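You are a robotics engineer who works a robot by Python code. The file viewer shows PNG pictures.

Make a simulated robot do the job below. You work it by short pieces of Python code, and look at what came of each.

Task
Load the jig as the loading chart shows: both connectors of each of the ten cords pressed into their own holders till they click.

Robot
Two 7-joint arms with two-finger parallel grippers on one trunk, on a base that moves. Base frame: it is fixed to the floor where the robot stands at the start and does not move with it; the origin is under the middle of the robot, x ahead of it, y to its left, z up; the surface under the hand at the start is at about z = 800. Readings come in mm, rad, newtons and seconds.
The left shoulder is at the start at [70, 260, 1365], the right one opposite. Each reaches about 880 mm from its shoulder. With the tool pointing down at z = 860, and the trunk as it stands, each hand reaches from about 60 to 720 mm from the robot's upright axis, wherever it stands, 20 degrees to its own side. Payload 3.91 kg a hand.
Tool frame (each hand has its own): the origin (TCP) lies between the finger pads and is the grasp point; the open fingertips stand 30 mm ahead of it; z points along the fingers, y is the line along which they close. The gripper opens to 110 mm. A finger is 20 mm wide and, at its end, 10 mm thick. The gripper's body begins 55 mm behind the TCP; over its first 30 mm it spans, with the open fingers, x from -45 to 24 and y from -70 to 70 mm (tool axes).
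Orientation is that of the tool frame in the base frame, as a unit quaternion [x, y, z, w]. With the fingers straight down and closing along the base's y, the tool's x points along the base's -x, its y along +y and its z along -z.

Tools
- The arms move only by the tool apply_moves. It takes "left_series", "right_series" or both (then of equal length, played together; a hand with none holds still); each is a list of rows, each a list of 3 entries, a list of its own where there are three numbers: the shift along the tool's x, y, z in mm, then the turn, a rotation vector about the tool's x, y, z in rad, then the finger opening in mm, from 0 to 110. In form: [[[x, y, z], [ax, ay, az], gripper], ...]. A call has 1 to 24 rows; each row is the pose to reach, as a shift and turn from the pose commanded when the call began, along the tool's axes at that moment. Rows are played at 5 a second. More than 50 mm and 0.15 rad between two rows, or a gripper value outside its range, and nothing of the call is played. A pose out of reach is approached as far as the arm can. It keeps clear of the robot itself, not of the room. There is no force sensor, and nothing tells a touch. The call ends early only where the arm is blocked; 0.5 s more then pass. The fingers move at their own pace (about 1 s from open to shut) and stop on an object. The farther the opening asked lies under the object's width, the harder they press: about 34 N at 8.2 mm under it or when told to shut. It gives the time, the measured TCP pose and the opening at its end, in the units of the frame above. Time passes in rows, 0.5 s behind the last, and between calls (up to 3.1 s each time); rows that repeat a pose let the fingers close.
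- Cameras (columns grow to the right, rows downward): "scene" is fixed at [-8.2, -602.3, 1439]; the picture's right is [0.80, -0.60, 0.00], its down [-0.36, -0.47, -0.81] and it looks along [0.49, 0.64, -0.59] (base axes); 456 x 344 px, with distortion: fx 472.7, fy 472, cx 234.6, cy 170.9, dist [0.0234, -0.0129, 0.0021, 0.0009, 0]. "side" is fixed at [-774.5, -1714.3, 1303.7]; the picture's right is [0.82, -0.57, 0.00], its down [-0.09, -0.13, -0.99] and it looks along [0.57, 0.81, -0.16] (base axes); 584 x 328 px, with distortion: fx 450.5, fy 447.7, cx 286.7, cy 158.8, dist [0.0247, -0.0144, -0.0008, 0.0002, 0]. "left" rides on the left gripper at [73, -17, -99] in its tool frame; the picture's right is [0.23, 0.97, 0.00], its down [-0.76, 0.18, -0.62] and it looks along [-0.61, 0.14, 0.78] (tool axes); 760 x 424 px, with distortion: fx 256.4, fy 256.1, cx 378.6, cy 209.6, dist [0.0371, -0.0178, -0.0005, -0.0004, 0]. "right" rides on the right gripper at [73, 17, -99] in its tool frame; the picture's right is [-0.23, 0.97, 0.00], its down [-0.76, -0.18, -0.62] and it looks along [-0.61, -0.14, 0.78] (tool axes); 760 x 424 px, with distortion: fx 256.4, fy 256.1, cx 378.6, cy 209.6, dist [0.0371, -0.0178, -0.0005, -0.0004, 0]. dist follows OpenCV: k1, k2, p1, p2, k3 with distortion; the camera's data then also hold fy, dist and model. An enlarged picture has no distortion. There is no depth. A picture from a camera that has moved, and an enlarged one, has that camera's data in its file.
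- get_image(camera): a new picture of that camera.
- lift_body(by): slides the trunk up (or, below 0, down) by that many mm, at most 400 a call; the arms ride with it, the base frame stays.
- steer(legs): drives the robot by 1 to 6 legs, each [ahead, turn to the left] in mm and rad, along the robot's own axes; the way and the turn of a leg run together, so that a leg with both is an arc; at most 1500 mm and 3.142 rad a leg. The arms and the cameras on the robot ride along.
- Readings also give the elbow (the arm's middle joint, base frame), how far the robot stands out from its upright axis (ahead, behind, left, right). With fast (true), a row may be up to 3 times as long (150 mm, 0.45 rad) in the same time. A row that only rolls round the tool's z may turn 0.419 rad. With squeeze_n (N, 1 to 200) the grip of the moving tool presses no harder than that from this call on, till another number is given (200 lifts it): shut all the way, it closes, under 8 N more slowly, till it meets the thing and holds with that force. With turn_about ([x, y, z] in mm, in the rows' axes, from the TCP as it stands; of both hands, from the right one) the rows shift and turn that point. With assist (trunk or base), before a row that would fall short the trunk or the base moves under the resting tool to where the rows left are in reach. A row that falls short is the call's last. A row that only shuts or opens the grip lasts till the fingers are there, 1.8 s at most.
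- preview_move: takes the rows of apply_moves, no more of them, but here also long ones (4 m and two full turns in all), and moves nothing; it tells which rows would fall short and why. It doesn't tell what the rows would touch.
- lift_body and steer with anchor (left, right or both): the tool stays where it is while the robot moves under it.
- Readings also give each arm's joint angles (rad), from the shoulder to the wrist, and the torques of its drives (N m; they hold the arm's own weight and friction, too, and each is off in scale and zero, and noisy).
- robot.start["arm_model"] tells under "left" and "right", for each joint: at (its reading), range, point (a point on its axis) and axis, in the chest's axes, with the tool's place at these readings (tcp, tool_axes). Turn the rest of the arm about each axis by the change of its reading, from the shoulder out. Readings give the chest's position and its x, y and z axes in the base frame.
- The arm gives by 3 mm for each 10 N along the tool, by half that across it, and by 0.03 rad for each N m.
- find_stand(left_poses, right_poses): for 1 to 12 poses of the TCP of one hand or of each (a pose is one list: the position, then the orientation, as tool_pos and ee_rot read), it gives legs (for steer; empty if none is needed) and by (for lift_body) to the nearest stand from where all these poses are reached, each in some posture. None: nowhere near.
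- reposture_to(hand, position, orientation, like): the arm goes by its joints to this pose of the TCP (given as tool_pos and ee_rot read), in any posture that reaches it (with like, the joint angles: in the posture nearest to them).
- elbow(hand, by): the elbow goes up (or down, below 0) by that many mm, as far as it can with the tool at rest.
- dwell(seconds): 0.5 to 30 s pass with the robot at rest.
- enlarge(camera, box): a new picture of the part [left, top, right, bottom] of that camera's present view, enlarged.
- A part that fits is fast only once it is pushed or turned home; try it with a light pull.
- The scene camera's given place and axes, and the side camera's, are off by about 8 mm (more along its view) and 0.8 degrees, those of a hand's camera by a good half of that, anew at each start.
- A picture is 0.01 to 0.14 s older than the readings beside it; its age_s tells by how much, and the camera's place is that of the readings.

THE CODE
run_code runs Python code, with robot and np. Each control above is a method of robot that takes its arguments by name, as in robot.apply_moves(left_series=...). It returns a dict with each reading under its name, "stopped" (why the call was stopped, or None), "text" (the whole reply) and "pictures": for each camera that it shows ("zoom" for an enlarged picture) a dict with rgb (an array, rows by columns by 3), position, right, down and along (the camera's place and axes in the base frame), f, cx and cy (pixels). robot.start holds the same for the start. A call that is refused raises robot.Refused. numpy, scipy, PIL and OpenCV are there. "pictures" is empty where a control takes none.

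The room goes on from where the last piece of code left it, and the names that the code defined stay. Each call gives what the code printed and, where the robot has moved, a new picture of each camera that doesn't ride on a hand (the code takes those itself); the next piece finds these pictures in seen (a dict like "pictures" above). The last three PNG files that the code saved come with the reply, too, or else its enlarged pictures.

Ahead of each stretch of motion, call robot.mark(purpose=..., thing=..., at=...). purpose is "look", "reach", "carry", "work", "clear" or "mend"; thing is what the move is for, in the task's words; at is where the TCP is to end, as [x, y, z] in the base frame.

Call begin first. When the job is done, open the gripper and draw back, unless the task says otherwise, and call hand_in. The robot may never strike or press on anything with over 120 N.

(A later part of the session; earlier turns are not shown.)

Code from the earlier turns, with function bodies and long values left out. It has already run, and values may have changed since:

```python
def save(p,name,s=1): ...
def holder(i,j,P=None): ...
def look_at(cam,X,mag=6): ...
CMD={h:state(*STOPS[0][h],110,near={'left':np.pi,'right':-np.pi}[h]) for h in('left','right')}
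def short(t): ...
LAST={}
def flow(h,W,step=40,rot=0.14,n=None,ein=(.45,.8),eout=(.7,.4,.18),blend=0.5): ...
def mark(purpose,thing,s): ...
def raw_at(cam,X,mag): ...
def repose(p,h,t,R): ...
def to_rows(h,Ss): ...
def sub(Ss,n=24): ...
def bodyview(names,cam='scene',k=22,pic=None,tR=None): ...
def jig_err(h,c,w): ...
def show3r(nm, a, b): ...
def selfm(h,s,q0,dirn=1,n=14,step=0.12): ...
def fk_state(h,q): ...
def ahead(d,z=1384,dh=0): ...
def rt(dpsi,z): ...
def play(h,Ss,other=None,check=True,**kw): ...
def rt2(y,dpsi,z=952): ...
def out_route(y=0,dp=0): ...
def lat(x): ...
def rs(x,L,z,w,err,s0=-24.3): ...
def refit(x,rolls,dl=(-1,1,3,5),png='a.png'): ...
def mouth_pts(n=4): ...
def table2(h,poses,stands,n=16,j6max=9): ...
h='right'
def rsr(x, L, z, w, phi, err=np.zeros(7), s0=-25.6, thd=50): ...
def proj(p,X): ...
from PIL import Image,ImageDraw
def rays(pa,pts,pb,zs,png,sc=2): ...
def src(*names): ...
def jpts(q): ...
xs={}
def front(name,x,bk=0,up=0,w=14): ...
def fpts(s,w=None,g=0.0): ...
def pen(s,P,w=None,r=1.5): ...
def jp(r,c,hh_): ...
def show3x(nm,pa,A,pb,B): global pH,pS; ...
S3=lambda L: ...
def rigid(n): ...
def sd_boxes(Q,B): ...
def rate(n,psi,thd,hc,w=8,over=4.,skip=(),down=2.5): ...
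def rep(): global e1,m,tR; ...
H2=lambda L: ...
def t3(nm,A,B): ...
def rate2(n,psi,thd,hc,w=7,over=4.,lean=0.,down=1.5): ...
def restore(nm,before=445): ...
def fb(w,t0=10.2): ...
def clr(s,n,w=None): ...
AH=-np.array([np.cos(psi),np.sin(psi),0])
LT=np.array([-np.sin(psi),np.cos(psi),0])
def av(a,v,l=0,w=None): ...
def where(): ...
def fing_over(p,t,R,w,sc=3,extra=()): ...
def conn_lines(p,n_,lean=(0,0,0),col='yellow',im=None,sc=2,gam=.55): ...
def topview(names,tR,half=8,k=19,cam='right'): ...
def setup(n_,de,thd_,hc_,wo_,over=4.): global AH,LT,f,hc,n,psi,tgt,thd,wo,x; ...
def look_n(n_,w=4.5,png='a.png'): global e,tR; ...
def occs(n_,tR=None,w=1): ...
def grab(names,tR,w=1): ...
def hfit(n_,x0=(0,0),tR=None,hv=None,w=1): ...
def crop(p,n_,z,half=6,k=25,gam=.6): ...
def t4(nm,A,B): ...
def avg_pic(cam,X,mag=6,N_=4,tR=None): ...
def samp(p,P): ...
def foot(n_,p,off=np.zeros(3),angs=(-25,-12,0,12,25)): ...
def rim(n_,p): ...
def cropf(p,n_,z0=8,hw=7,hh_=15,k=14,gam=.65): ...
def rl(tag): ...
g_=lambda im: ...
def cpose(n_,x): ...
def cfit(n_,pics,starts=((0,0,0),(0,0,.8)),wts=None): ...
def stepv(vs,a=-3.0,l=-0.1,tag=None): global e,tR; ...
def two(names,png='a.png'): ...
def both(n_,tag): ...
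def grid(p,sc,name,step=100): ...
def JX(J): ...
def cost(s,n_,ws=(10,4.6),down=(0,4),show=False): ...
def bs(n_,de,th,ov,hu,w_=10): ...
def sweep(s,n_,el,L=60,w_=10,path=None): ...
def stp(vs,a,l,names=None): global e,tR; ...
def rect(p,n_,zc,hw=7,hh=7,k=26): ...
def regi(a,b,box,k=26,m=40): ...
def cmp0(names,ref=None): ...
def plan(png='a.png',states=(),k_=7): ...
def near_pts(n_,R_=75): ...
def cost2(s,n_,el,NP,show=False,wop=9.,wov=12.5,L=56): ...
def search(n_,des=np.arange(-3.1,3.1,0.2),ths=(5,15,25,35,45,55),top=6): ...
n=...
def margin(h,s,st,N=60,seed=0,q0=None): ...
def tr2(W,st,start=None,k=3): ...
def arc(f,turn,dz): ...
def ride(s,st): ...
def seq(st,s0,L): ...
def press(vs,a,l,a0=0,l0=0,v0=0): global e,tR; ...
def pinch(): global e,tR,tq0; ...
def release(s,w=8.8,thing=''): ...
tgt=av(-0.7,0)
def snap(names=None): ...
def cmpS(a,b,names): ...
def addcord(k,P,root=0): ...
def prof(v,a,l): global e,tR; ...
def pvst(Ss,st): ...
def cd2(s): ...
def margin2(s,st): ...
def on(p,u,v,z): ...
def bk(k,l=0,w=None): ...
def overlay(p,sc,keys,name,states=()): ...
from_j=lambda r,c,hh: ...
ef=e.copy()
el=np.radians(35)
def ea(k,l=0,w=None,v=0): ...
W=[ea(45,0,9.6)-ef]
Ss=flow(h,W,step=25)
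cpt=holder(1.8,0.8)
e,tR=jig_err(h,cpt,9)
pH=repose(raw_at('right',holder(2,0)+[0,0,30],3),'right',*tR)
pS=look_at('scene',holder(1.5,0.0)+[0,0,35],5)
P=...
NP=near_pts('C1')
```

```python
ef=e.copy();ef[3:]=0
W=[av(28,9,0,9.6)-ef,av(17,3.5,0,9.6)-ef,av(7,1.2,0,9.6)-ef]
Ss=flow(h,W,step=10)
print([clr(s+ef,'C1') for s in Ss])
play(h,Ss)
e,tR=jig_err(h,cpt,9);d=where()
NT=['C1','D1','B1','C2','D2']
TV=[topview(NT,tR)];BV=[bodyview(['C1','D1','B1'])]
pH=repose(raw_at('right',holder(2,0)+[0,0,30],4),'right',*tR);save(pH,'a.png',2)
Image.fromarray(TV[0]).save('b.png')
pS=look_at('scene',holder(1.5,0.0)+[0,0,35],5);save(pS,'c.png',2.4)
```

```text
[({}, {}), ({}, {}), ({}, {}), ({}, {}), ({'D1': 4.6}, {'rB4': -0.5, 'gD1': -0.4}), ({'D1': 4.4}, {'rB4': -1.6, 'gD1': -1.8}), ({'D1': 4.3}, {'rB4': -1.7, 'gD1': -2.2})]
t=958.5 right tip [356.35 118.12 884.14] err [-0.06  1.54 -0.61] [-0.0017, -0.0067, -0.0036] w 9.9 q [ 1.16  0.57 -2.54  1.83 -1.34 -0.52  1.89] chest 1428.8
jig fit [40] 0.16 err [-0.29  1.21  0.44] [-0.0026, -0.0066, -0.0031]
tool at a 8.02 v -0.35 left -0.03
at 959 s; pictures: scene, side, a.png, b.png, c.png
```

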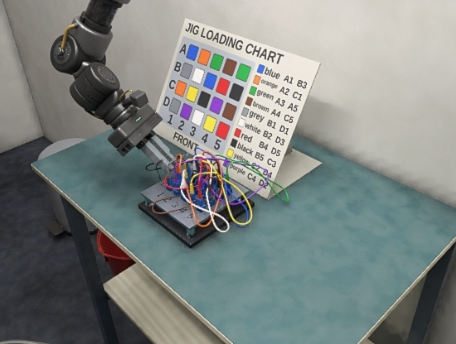

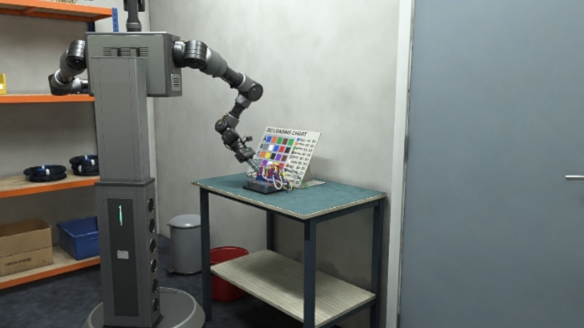

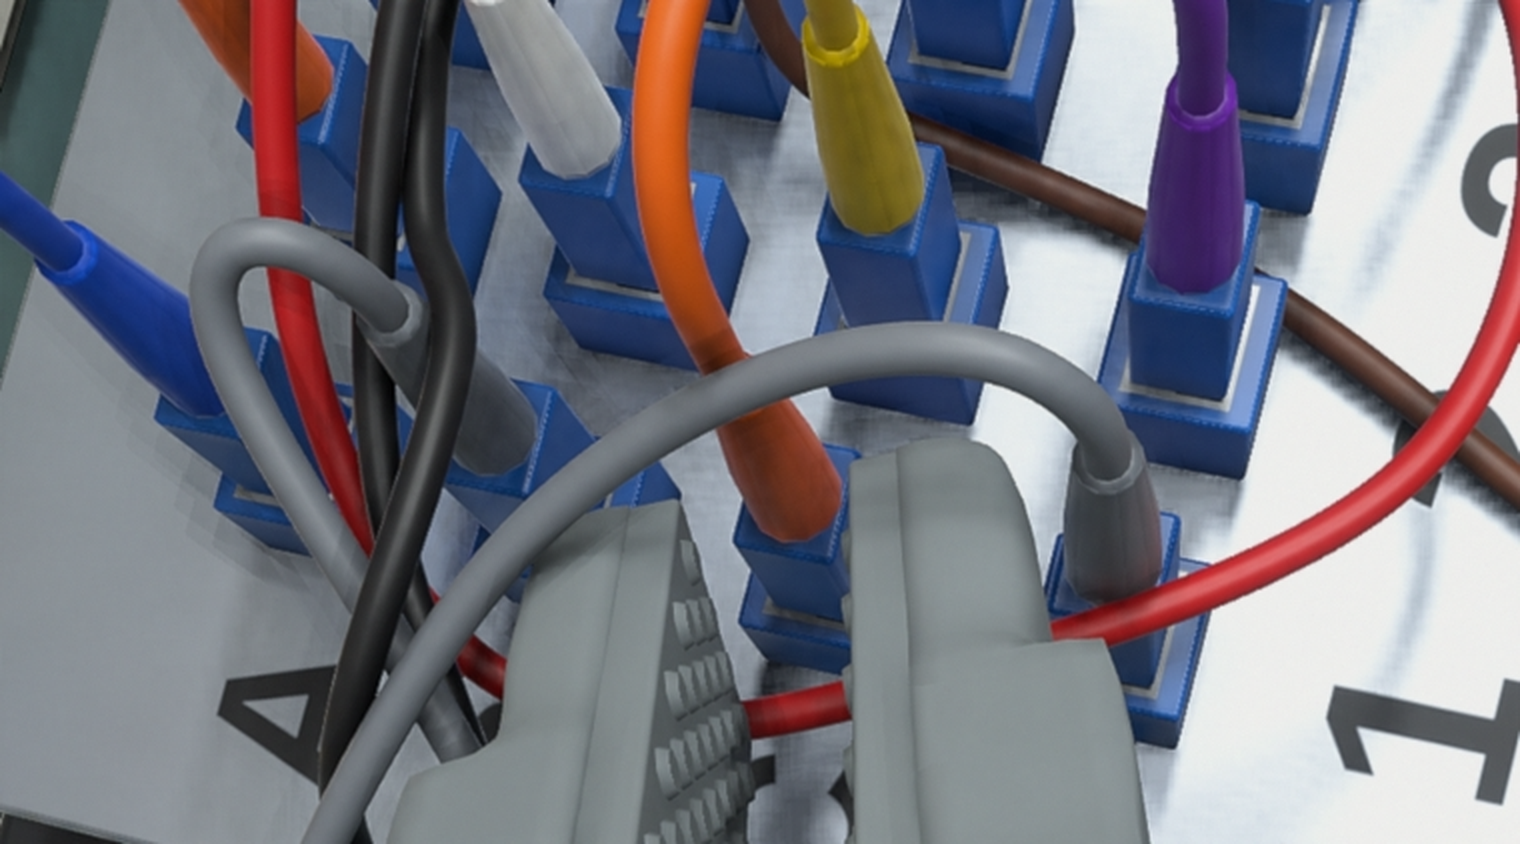

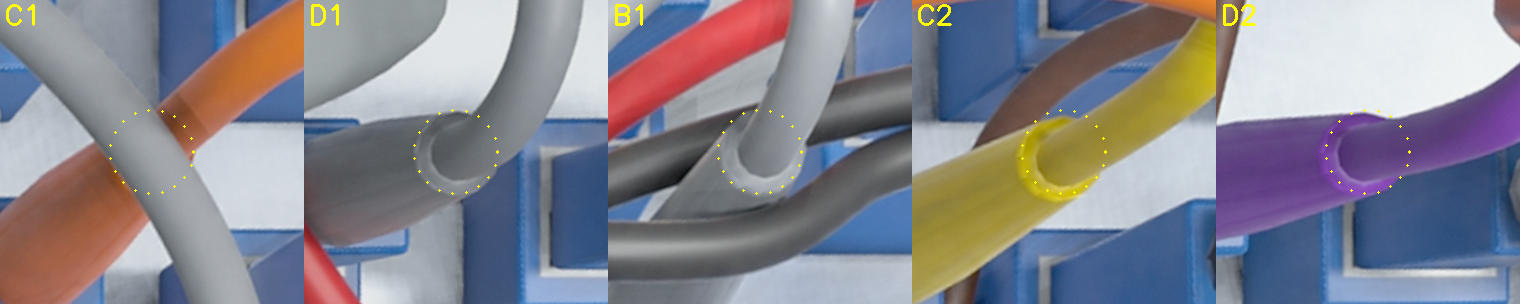

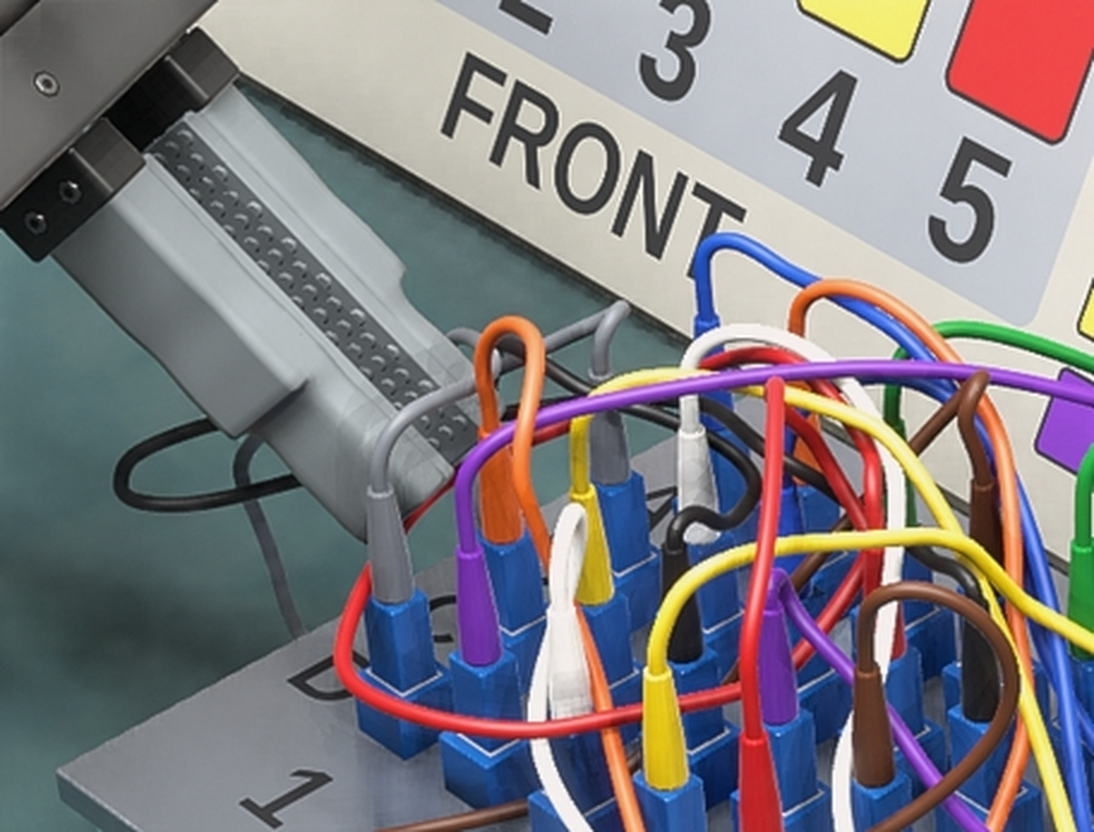

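```python
ef=e.copy();ef[3:]=0
play(h,[av(4,0,0,9.6)-ef,av(1,0,0,9.6)-ef,av(0,0,0,9.6)-ef],check=False)
e,tR=jig_err(h,cpt,9);d=where()
if abs(d@AH)<1.2 and abs(d@LT)<1.2:
    ef=e.copy();ef[3:]=0
    mark('work','C1 connector of the orange cord',av(0,-3,0))
    play(h,[av(0,0,0,0)-ef],check=False,squeeze_n=200)
    e,tR=jig_err(h,cpt,5);d=where();tq0=np.array(LAST[h+'_joint torques'])
TV.append(topview(NT,tR));BV.append(bodyview(['C1','D1','B1']))
pH=repose(raw_at('right',holder(2,0)+[0,0,30],4),'right',*tR);save(pH,'c.png',2)
Image.fromarray(np.vstack(TV)).save('a.png');Image.fromarray(np.vstack(BV)).save('b.png')
```

```text
t=959.4 right tip [359.49 111.78 885.09] err [-1.15  2.03 -0.  ] [-0.0018, -0.0065, -0.001] w 9.9 q [ 1.16  0.59 -2.54  1.83 -1.33 -0.53  1.87] chest 1428.8
jig fit [36] 0.11 err [-0.5   1.38  1.08] [-0.0019, -0.0066, -0.0013]
tool at a 0.26 v 0.64 left -0.09
t=960.2 right tip [361.03 110.52 886.3 ] err [0.17 0.94 1.84] [-0.0005, -0.0064, -0.001] w 3.7 q [ 1.16  0.59 -2.54  1.83 -1.33 -0.54  1.87] chest 1428.8
jig fit [36] 0.13 err [-1.13  0.96  1.64] [-0.0019, -0.0072, -0.0013]
tool at a -0.04 v 0.56 left -0.76
at 960 s; pictures: scene, side, c.png, a.png, b.png
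```

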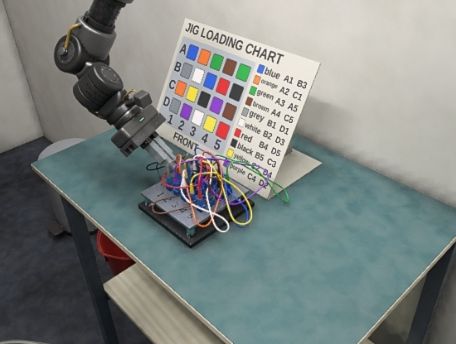

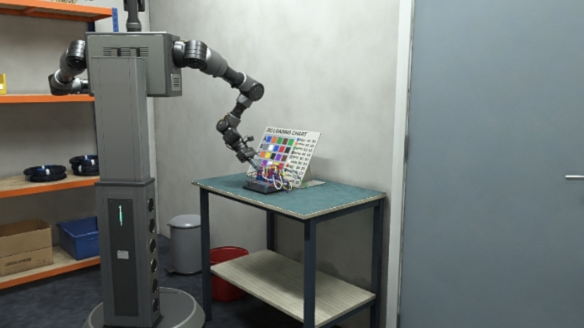

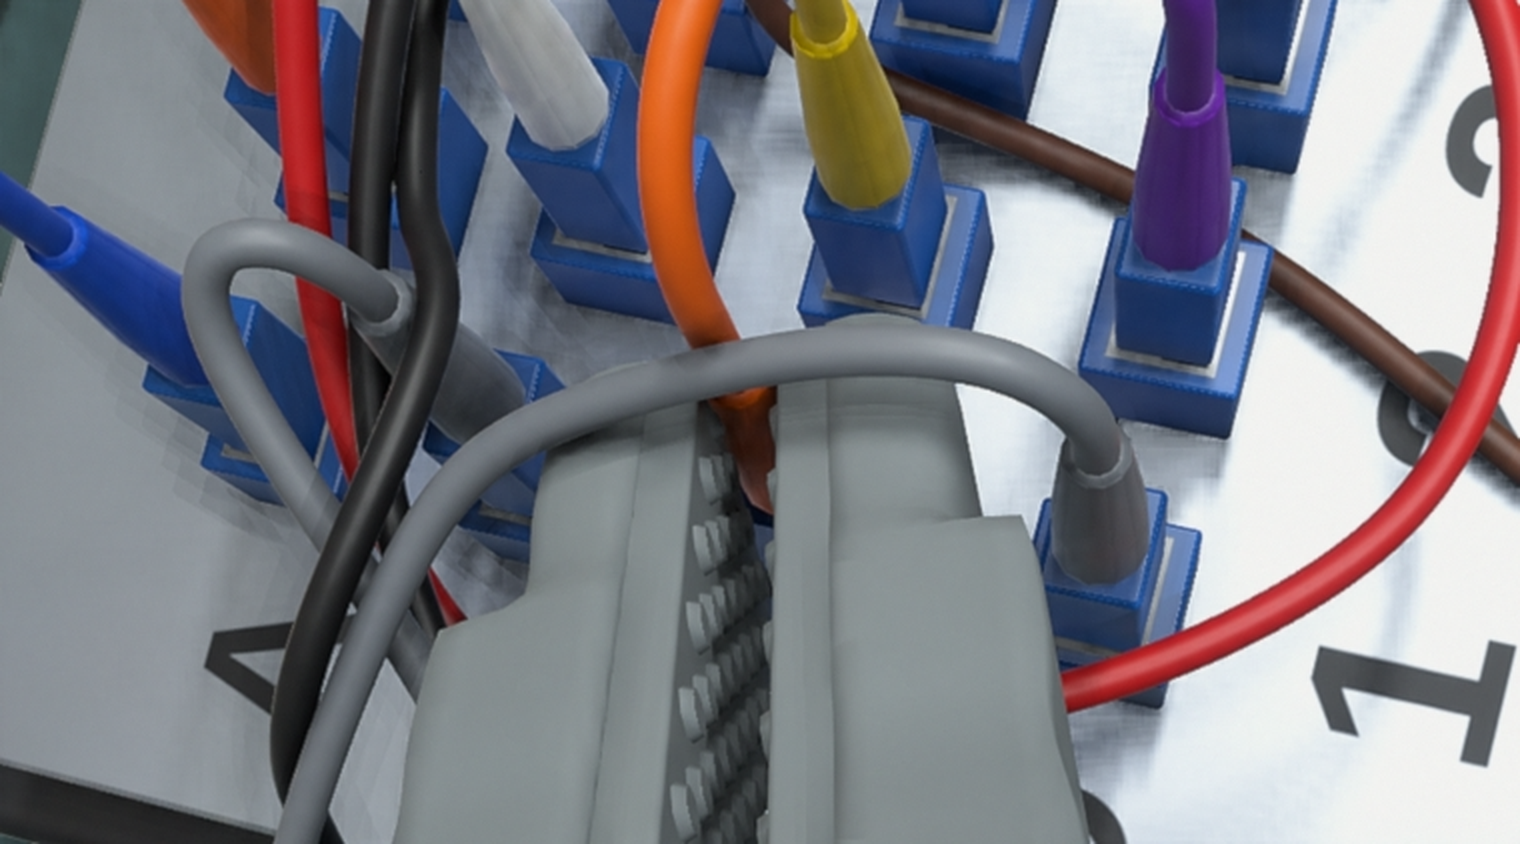

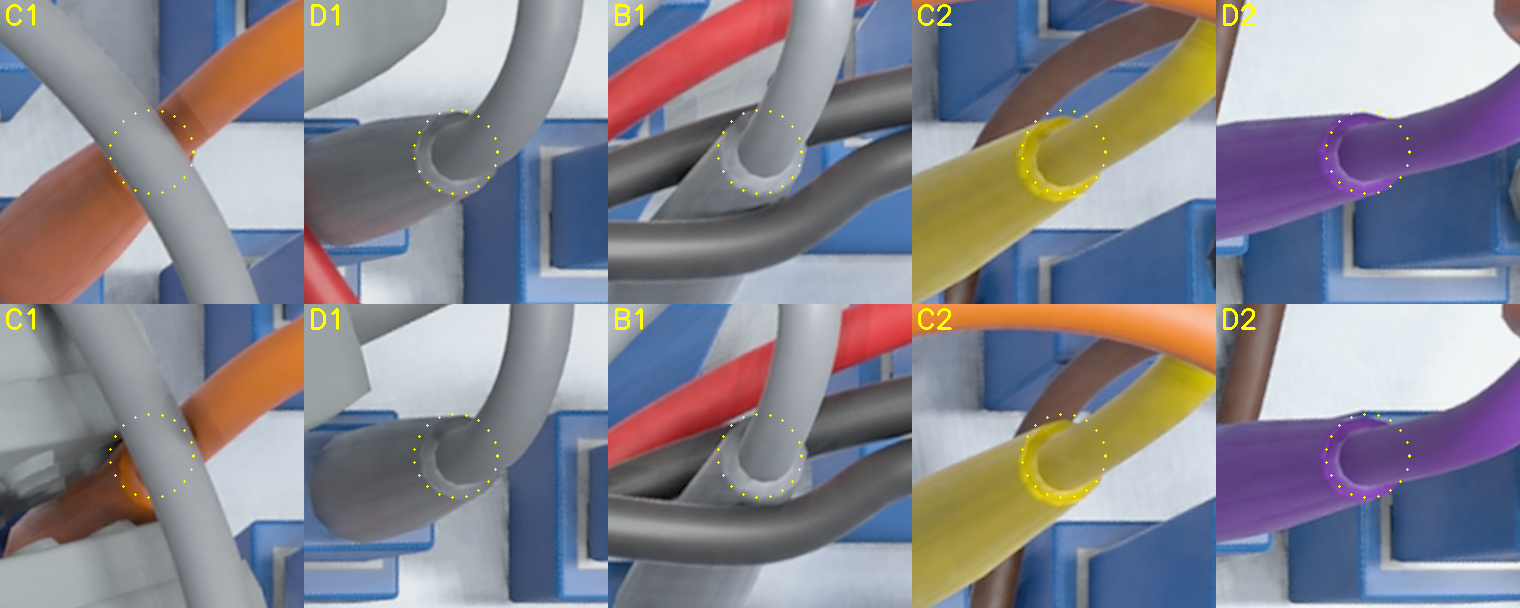

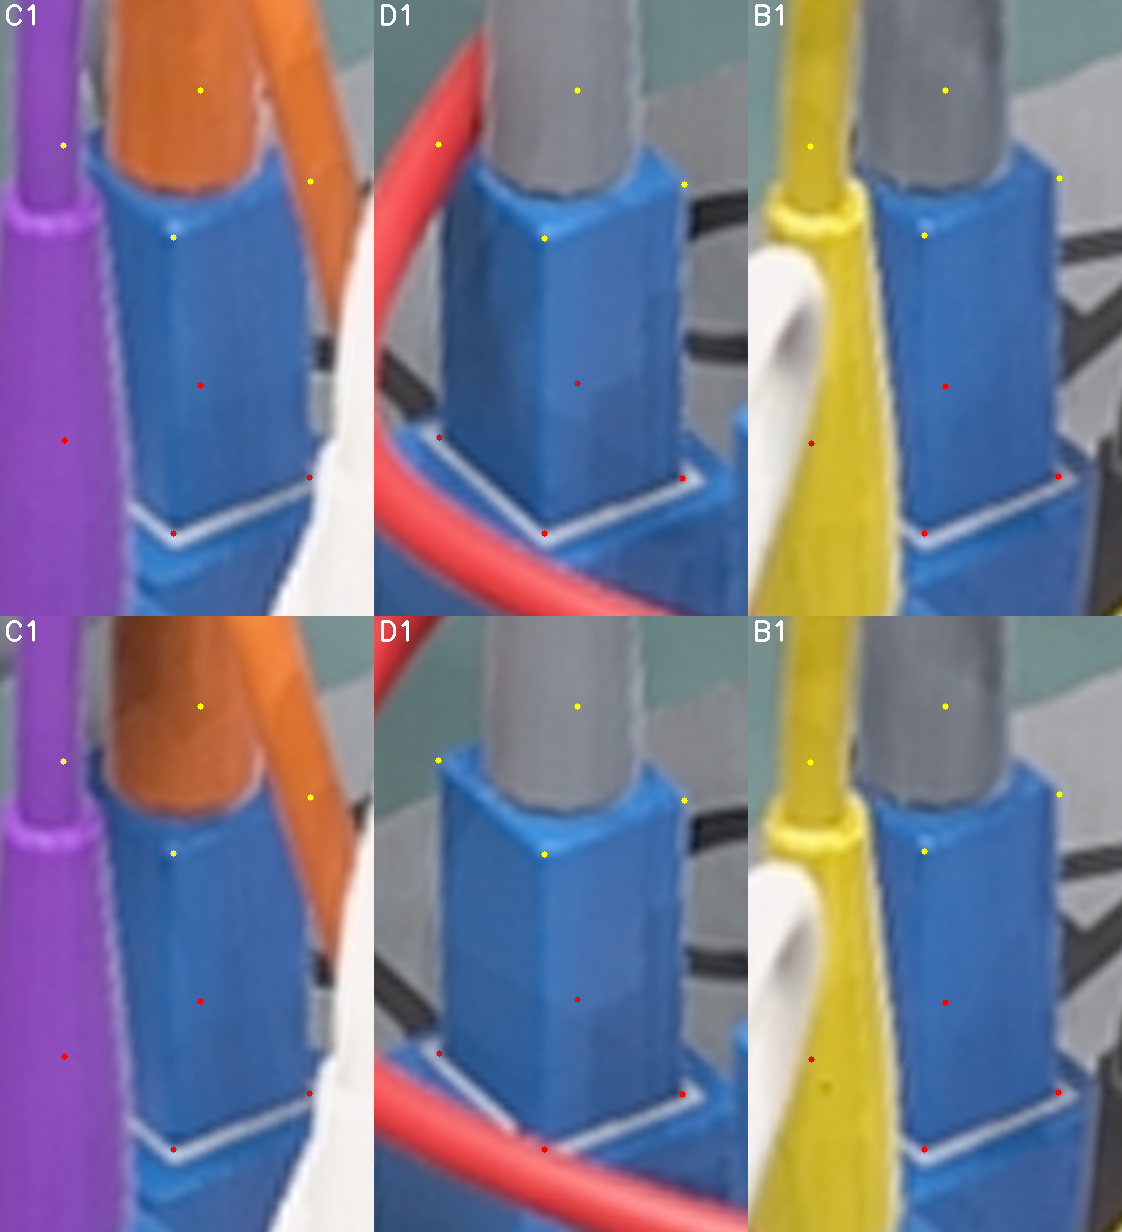

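```python
BV=[bodyview([n])];TV=TV[-1:]
d=press([-2.5,-5,-7.5],0,0.4)
```

```text
t=961.1 right tip [359.23 111.27 885.15] err [-1.96  1.48  8.19] [0.0005, 0.0176, -0.0019] w 3.7 q [ 1.15  0.58 -2.54  1.81 -1.35 -0.52  1.88] chest 1429.4
jig fit [38] 0.12 err [-1.82  1.21  8.46] [0.0005, 0.0173, -0.0021]
tool at a 0.54 v -0.12 left -0.82
cmd -7.5 tool -0.12 lag 7.38 F [ -2.    0.9 -19.9]
at 961 s; pictures: scene, side, a.png, b.png
```

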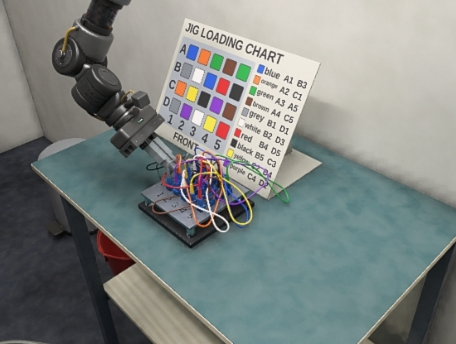

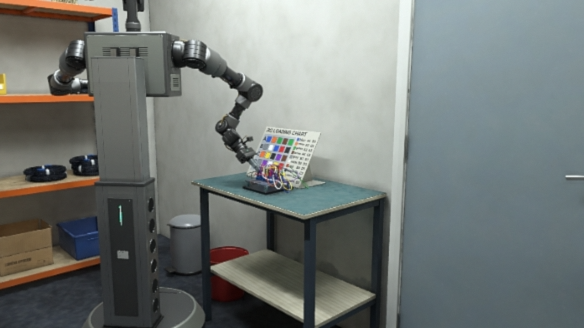

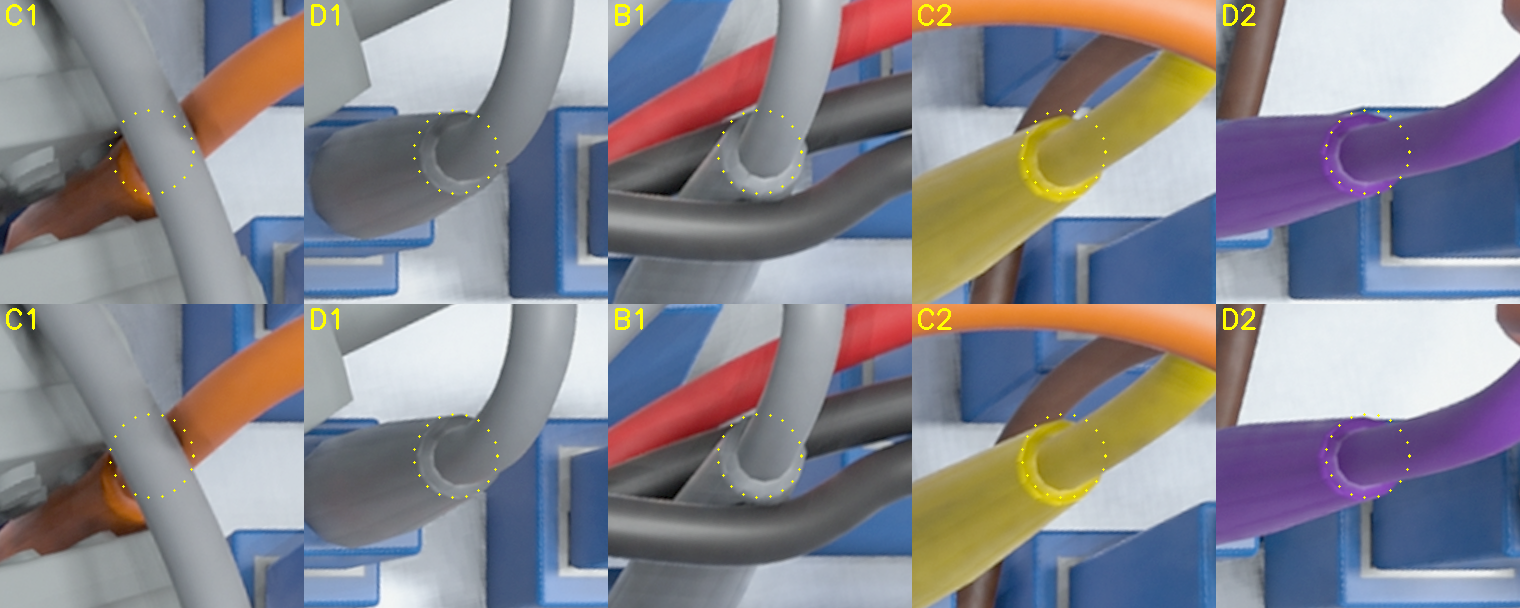

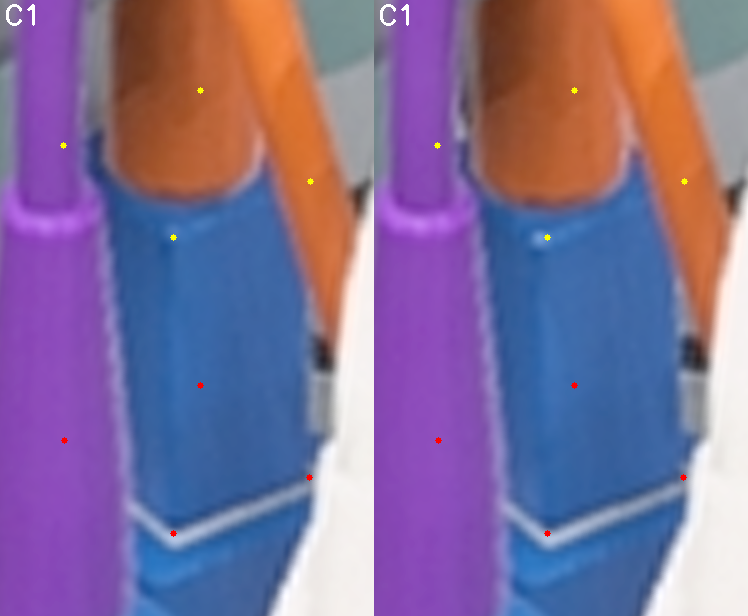

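```python
d=press([-9.5,-11,-12],-1.0,0.9,a0=0,l0=0.4,v0=-7.5)
```

```text
t=961.8 right tip [360.05 110.62 883.1 ] err [-2.09  1.42 10.64] [0.0008, 0.021, -0.0014] w 4.3 q [ 1.14  0.57 -2.54  1.79 -1.34 -0.52  1.87] chest 1429.1
jig fit [39] 0.16 err [-2.21  1.35  9.51] [-0.0005, 0.0196, -0.0016]
tool at a -0.13 v -3.57 left -0.57
cmd -12.0 tool -3.57 lag 8.43 F [  0.1   0.3 -22.8]
at 962 s; pictures: scene, side, a.png, b.png
```

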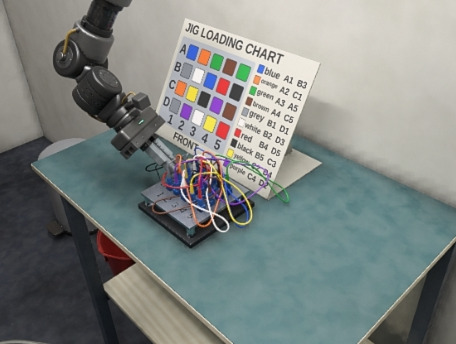

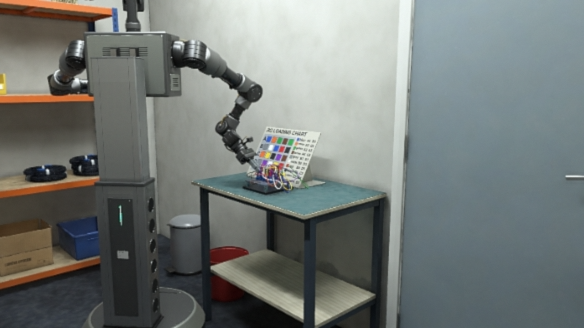

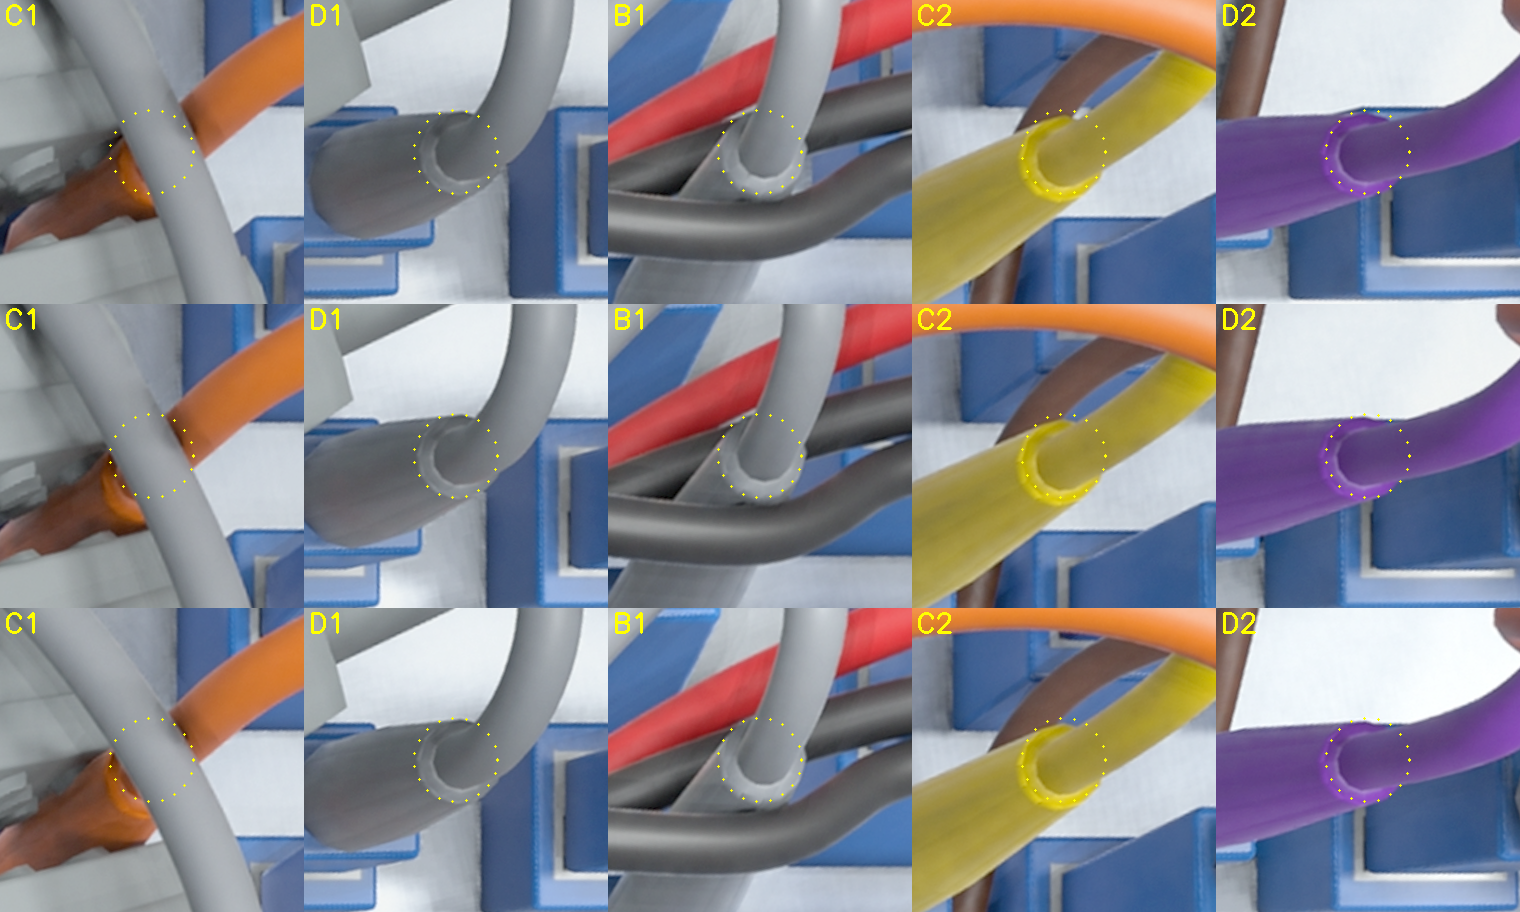

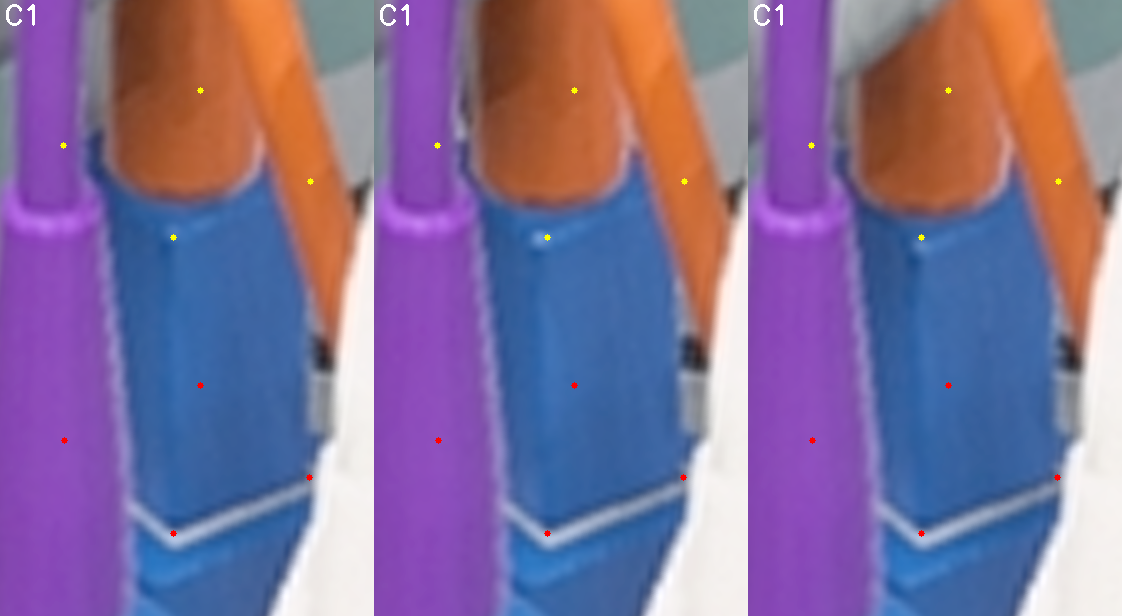

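```python
d=press([-9,-6,-4.2],-0.1,0.4,a0=-1.0,l0=0.9,v0=-12)
s=CMD[h].copy();mark('clear','C1 connector of the orange cord',s)
release(s,9.0)
e,tR=jig_err(h,cpt,9);d=where()
TV.append(topview(NT,tR));BV.append(bodyview([n]));Image.fromarray(np.vstack(TV[-3:])).save('a.png');Image.fromarray(np.hstack(BV[-4:])).save('b.png')
```

```text
t=962.6 right tip [360.24 110.19 881.63] err [-1.01  0.48  1.38] [-0.0014, 0.0002, -0.0023] w 4.3 q [ 1.15  0.59 -2.54  1.81 -1.33 -0.53  1.87] chest 1428.4
jig fit [39] 0.1 err [-1.07  0.42  1.77] [-0.0017, 0.0004, -0.0022]
tool at a -0.63 v -3.51 left -0.59
cmd -4.2 tool -3.51 lag 0.69 F [-0.8  1.4 -2.2]
t=963.5 right tip [361.35 109.67 881.5 ] err [ 0.1  -0.03  1.24] [-0.0009, 0.0032, -0.0058] w 5.0 q [ 1.15  0.59 -2.54  1.81 -1.34 -0.53  1.87] chest 1428.7
t=964.7 right tip [359.06 109.83 881.68] err [-2.19  0.12  1.42] [0.0028, -0.0038, -0.0022] w 7.9 q [ 1.15  0.59 -2.54  1.81 -1.33 -0.54  1.86] chest 1428.7
jig fit [36] 0.17 err [-0.72  0.41  1.37] [0.0014, -0.0044, -0.0024]
tool at a -0.81 v -3.91 left -0.30
at 965 s; pictures: scene, side, a.png, b.png
```

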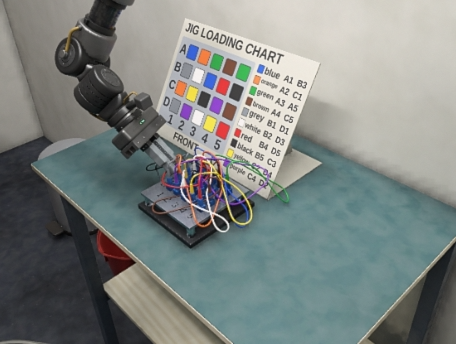

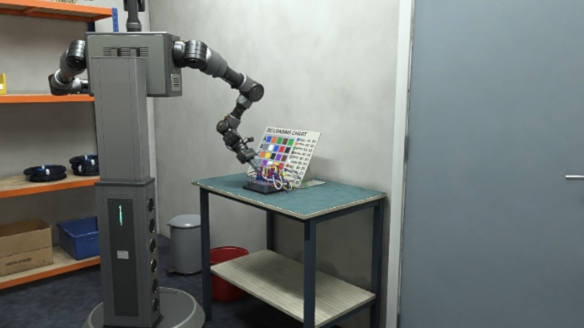

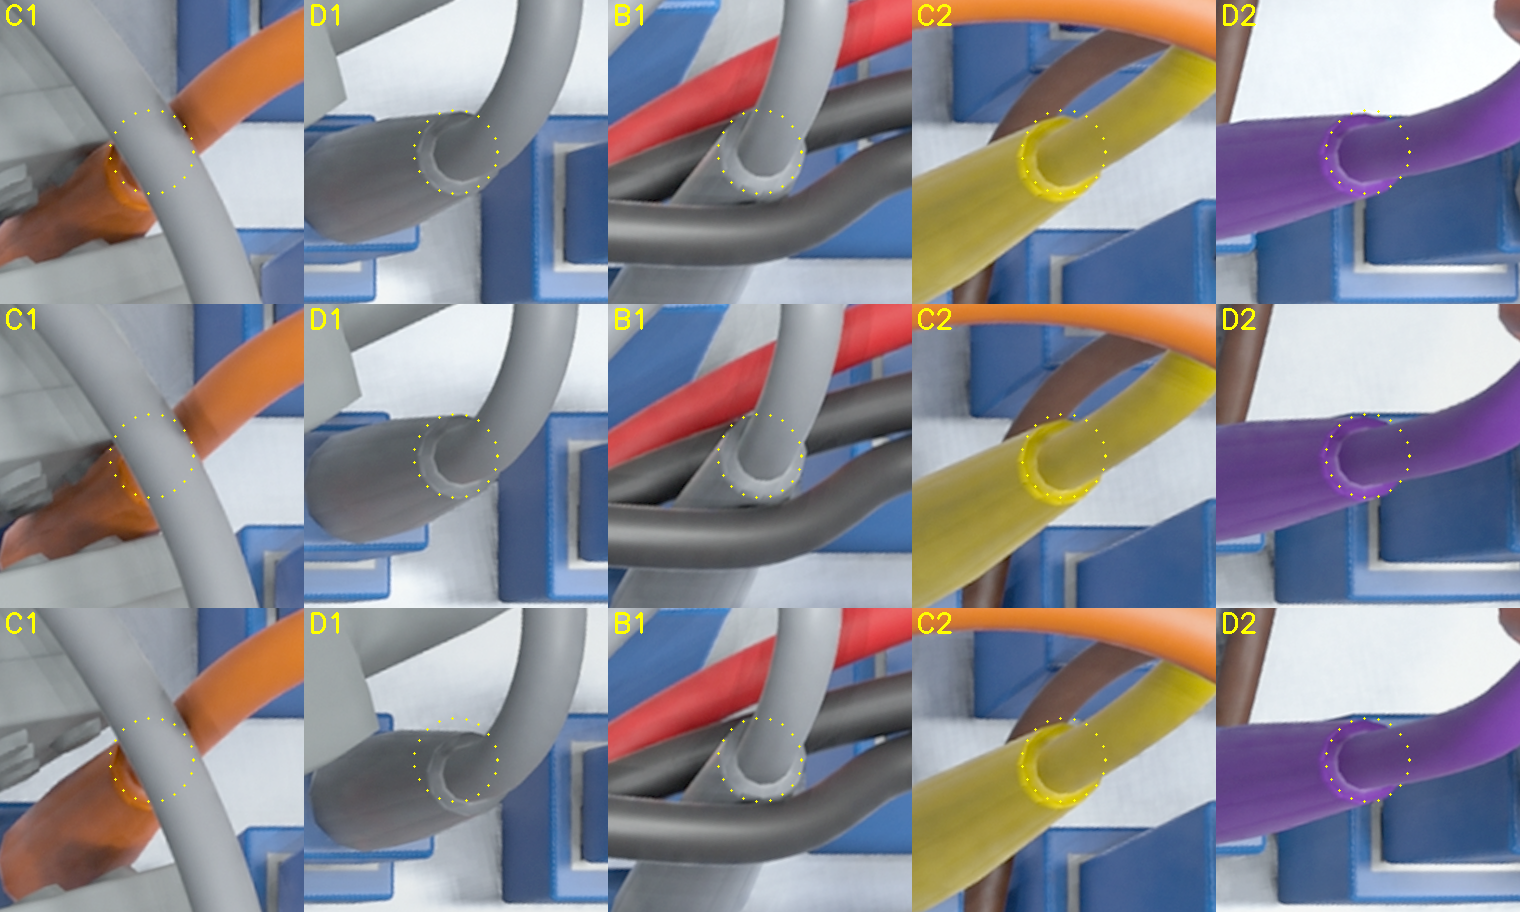

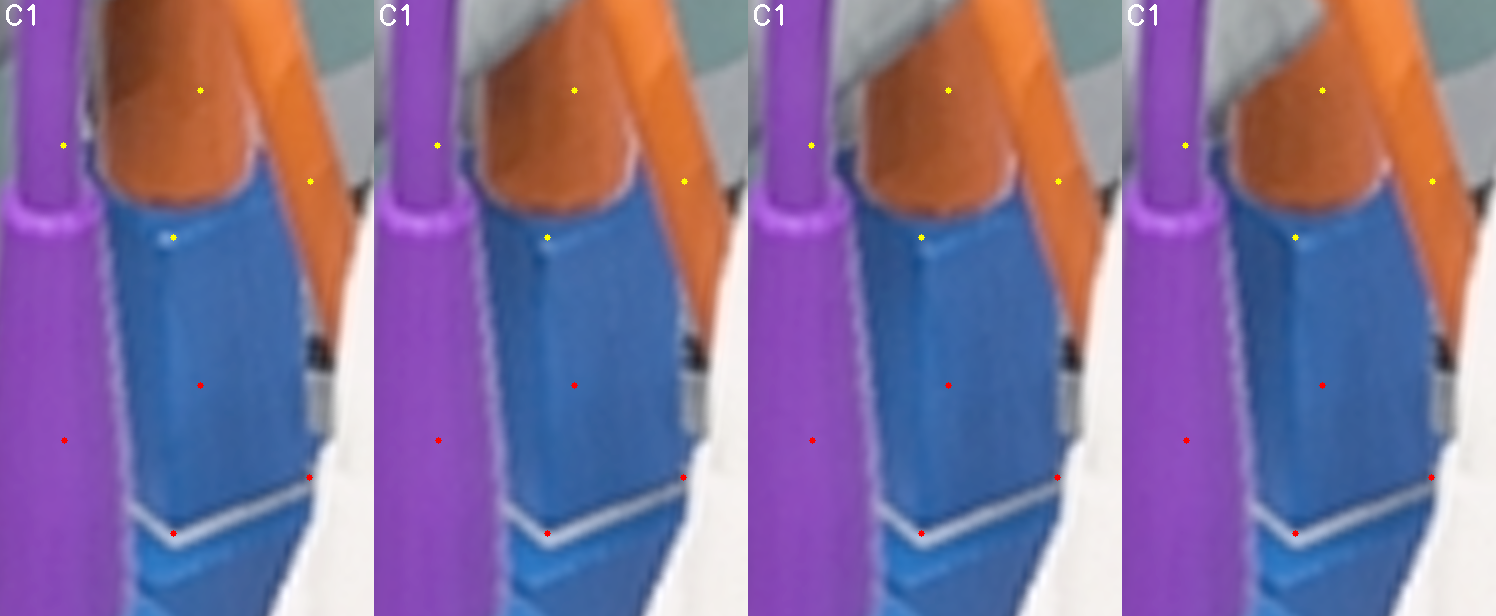

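```python
W=[av(7,-3,0.7,9.0)-ef,av(17,2,0.5,9.0)-ef,av(30,12,0,9.0)-ef]
Ss=flow(h,W,step=11)
mark('clear','C1 connector of the orange cord',W[-1])
play(h,Ss,squeeze_n=200)
e,tR=jig_err(h,cpt,9);d=where()
pH=repose(raw_at('right',holder(1.2,0)+[0,0,30],3.5),'right',*tR)
pS=look_at('scene',holder(1.2,0.0)+[0,0,35],6)
overlay(pH,2,['gD1','gB1','rB4','kC3','kB5'],'a.png');overlay(pS,3,['gD1','gB1','rB4','kC3','kB5'],'b.png')
Image.fromarray(bodyview(['C1','C2','D1','B1'])).save('c.png')
```

```text
t=966.3 right tip [345.74 134.42 897.29] err [ 0.58 -0.73  0.83] [0.0012, -0.0032, -0.0032] w 7.9 q [ 1.18  0.54 -2.5   1.88 -1.41 -0.49  1.96] chest 1428.7
jig fit [61] 0.21 err [-0.44  0.75  1.04] [0.0009, -0.004, -0.0025]
tool at a 29.43 v 11.96 left -0.27
at 967 s; pictures: scene, side, a.png, b.png, c.png
```

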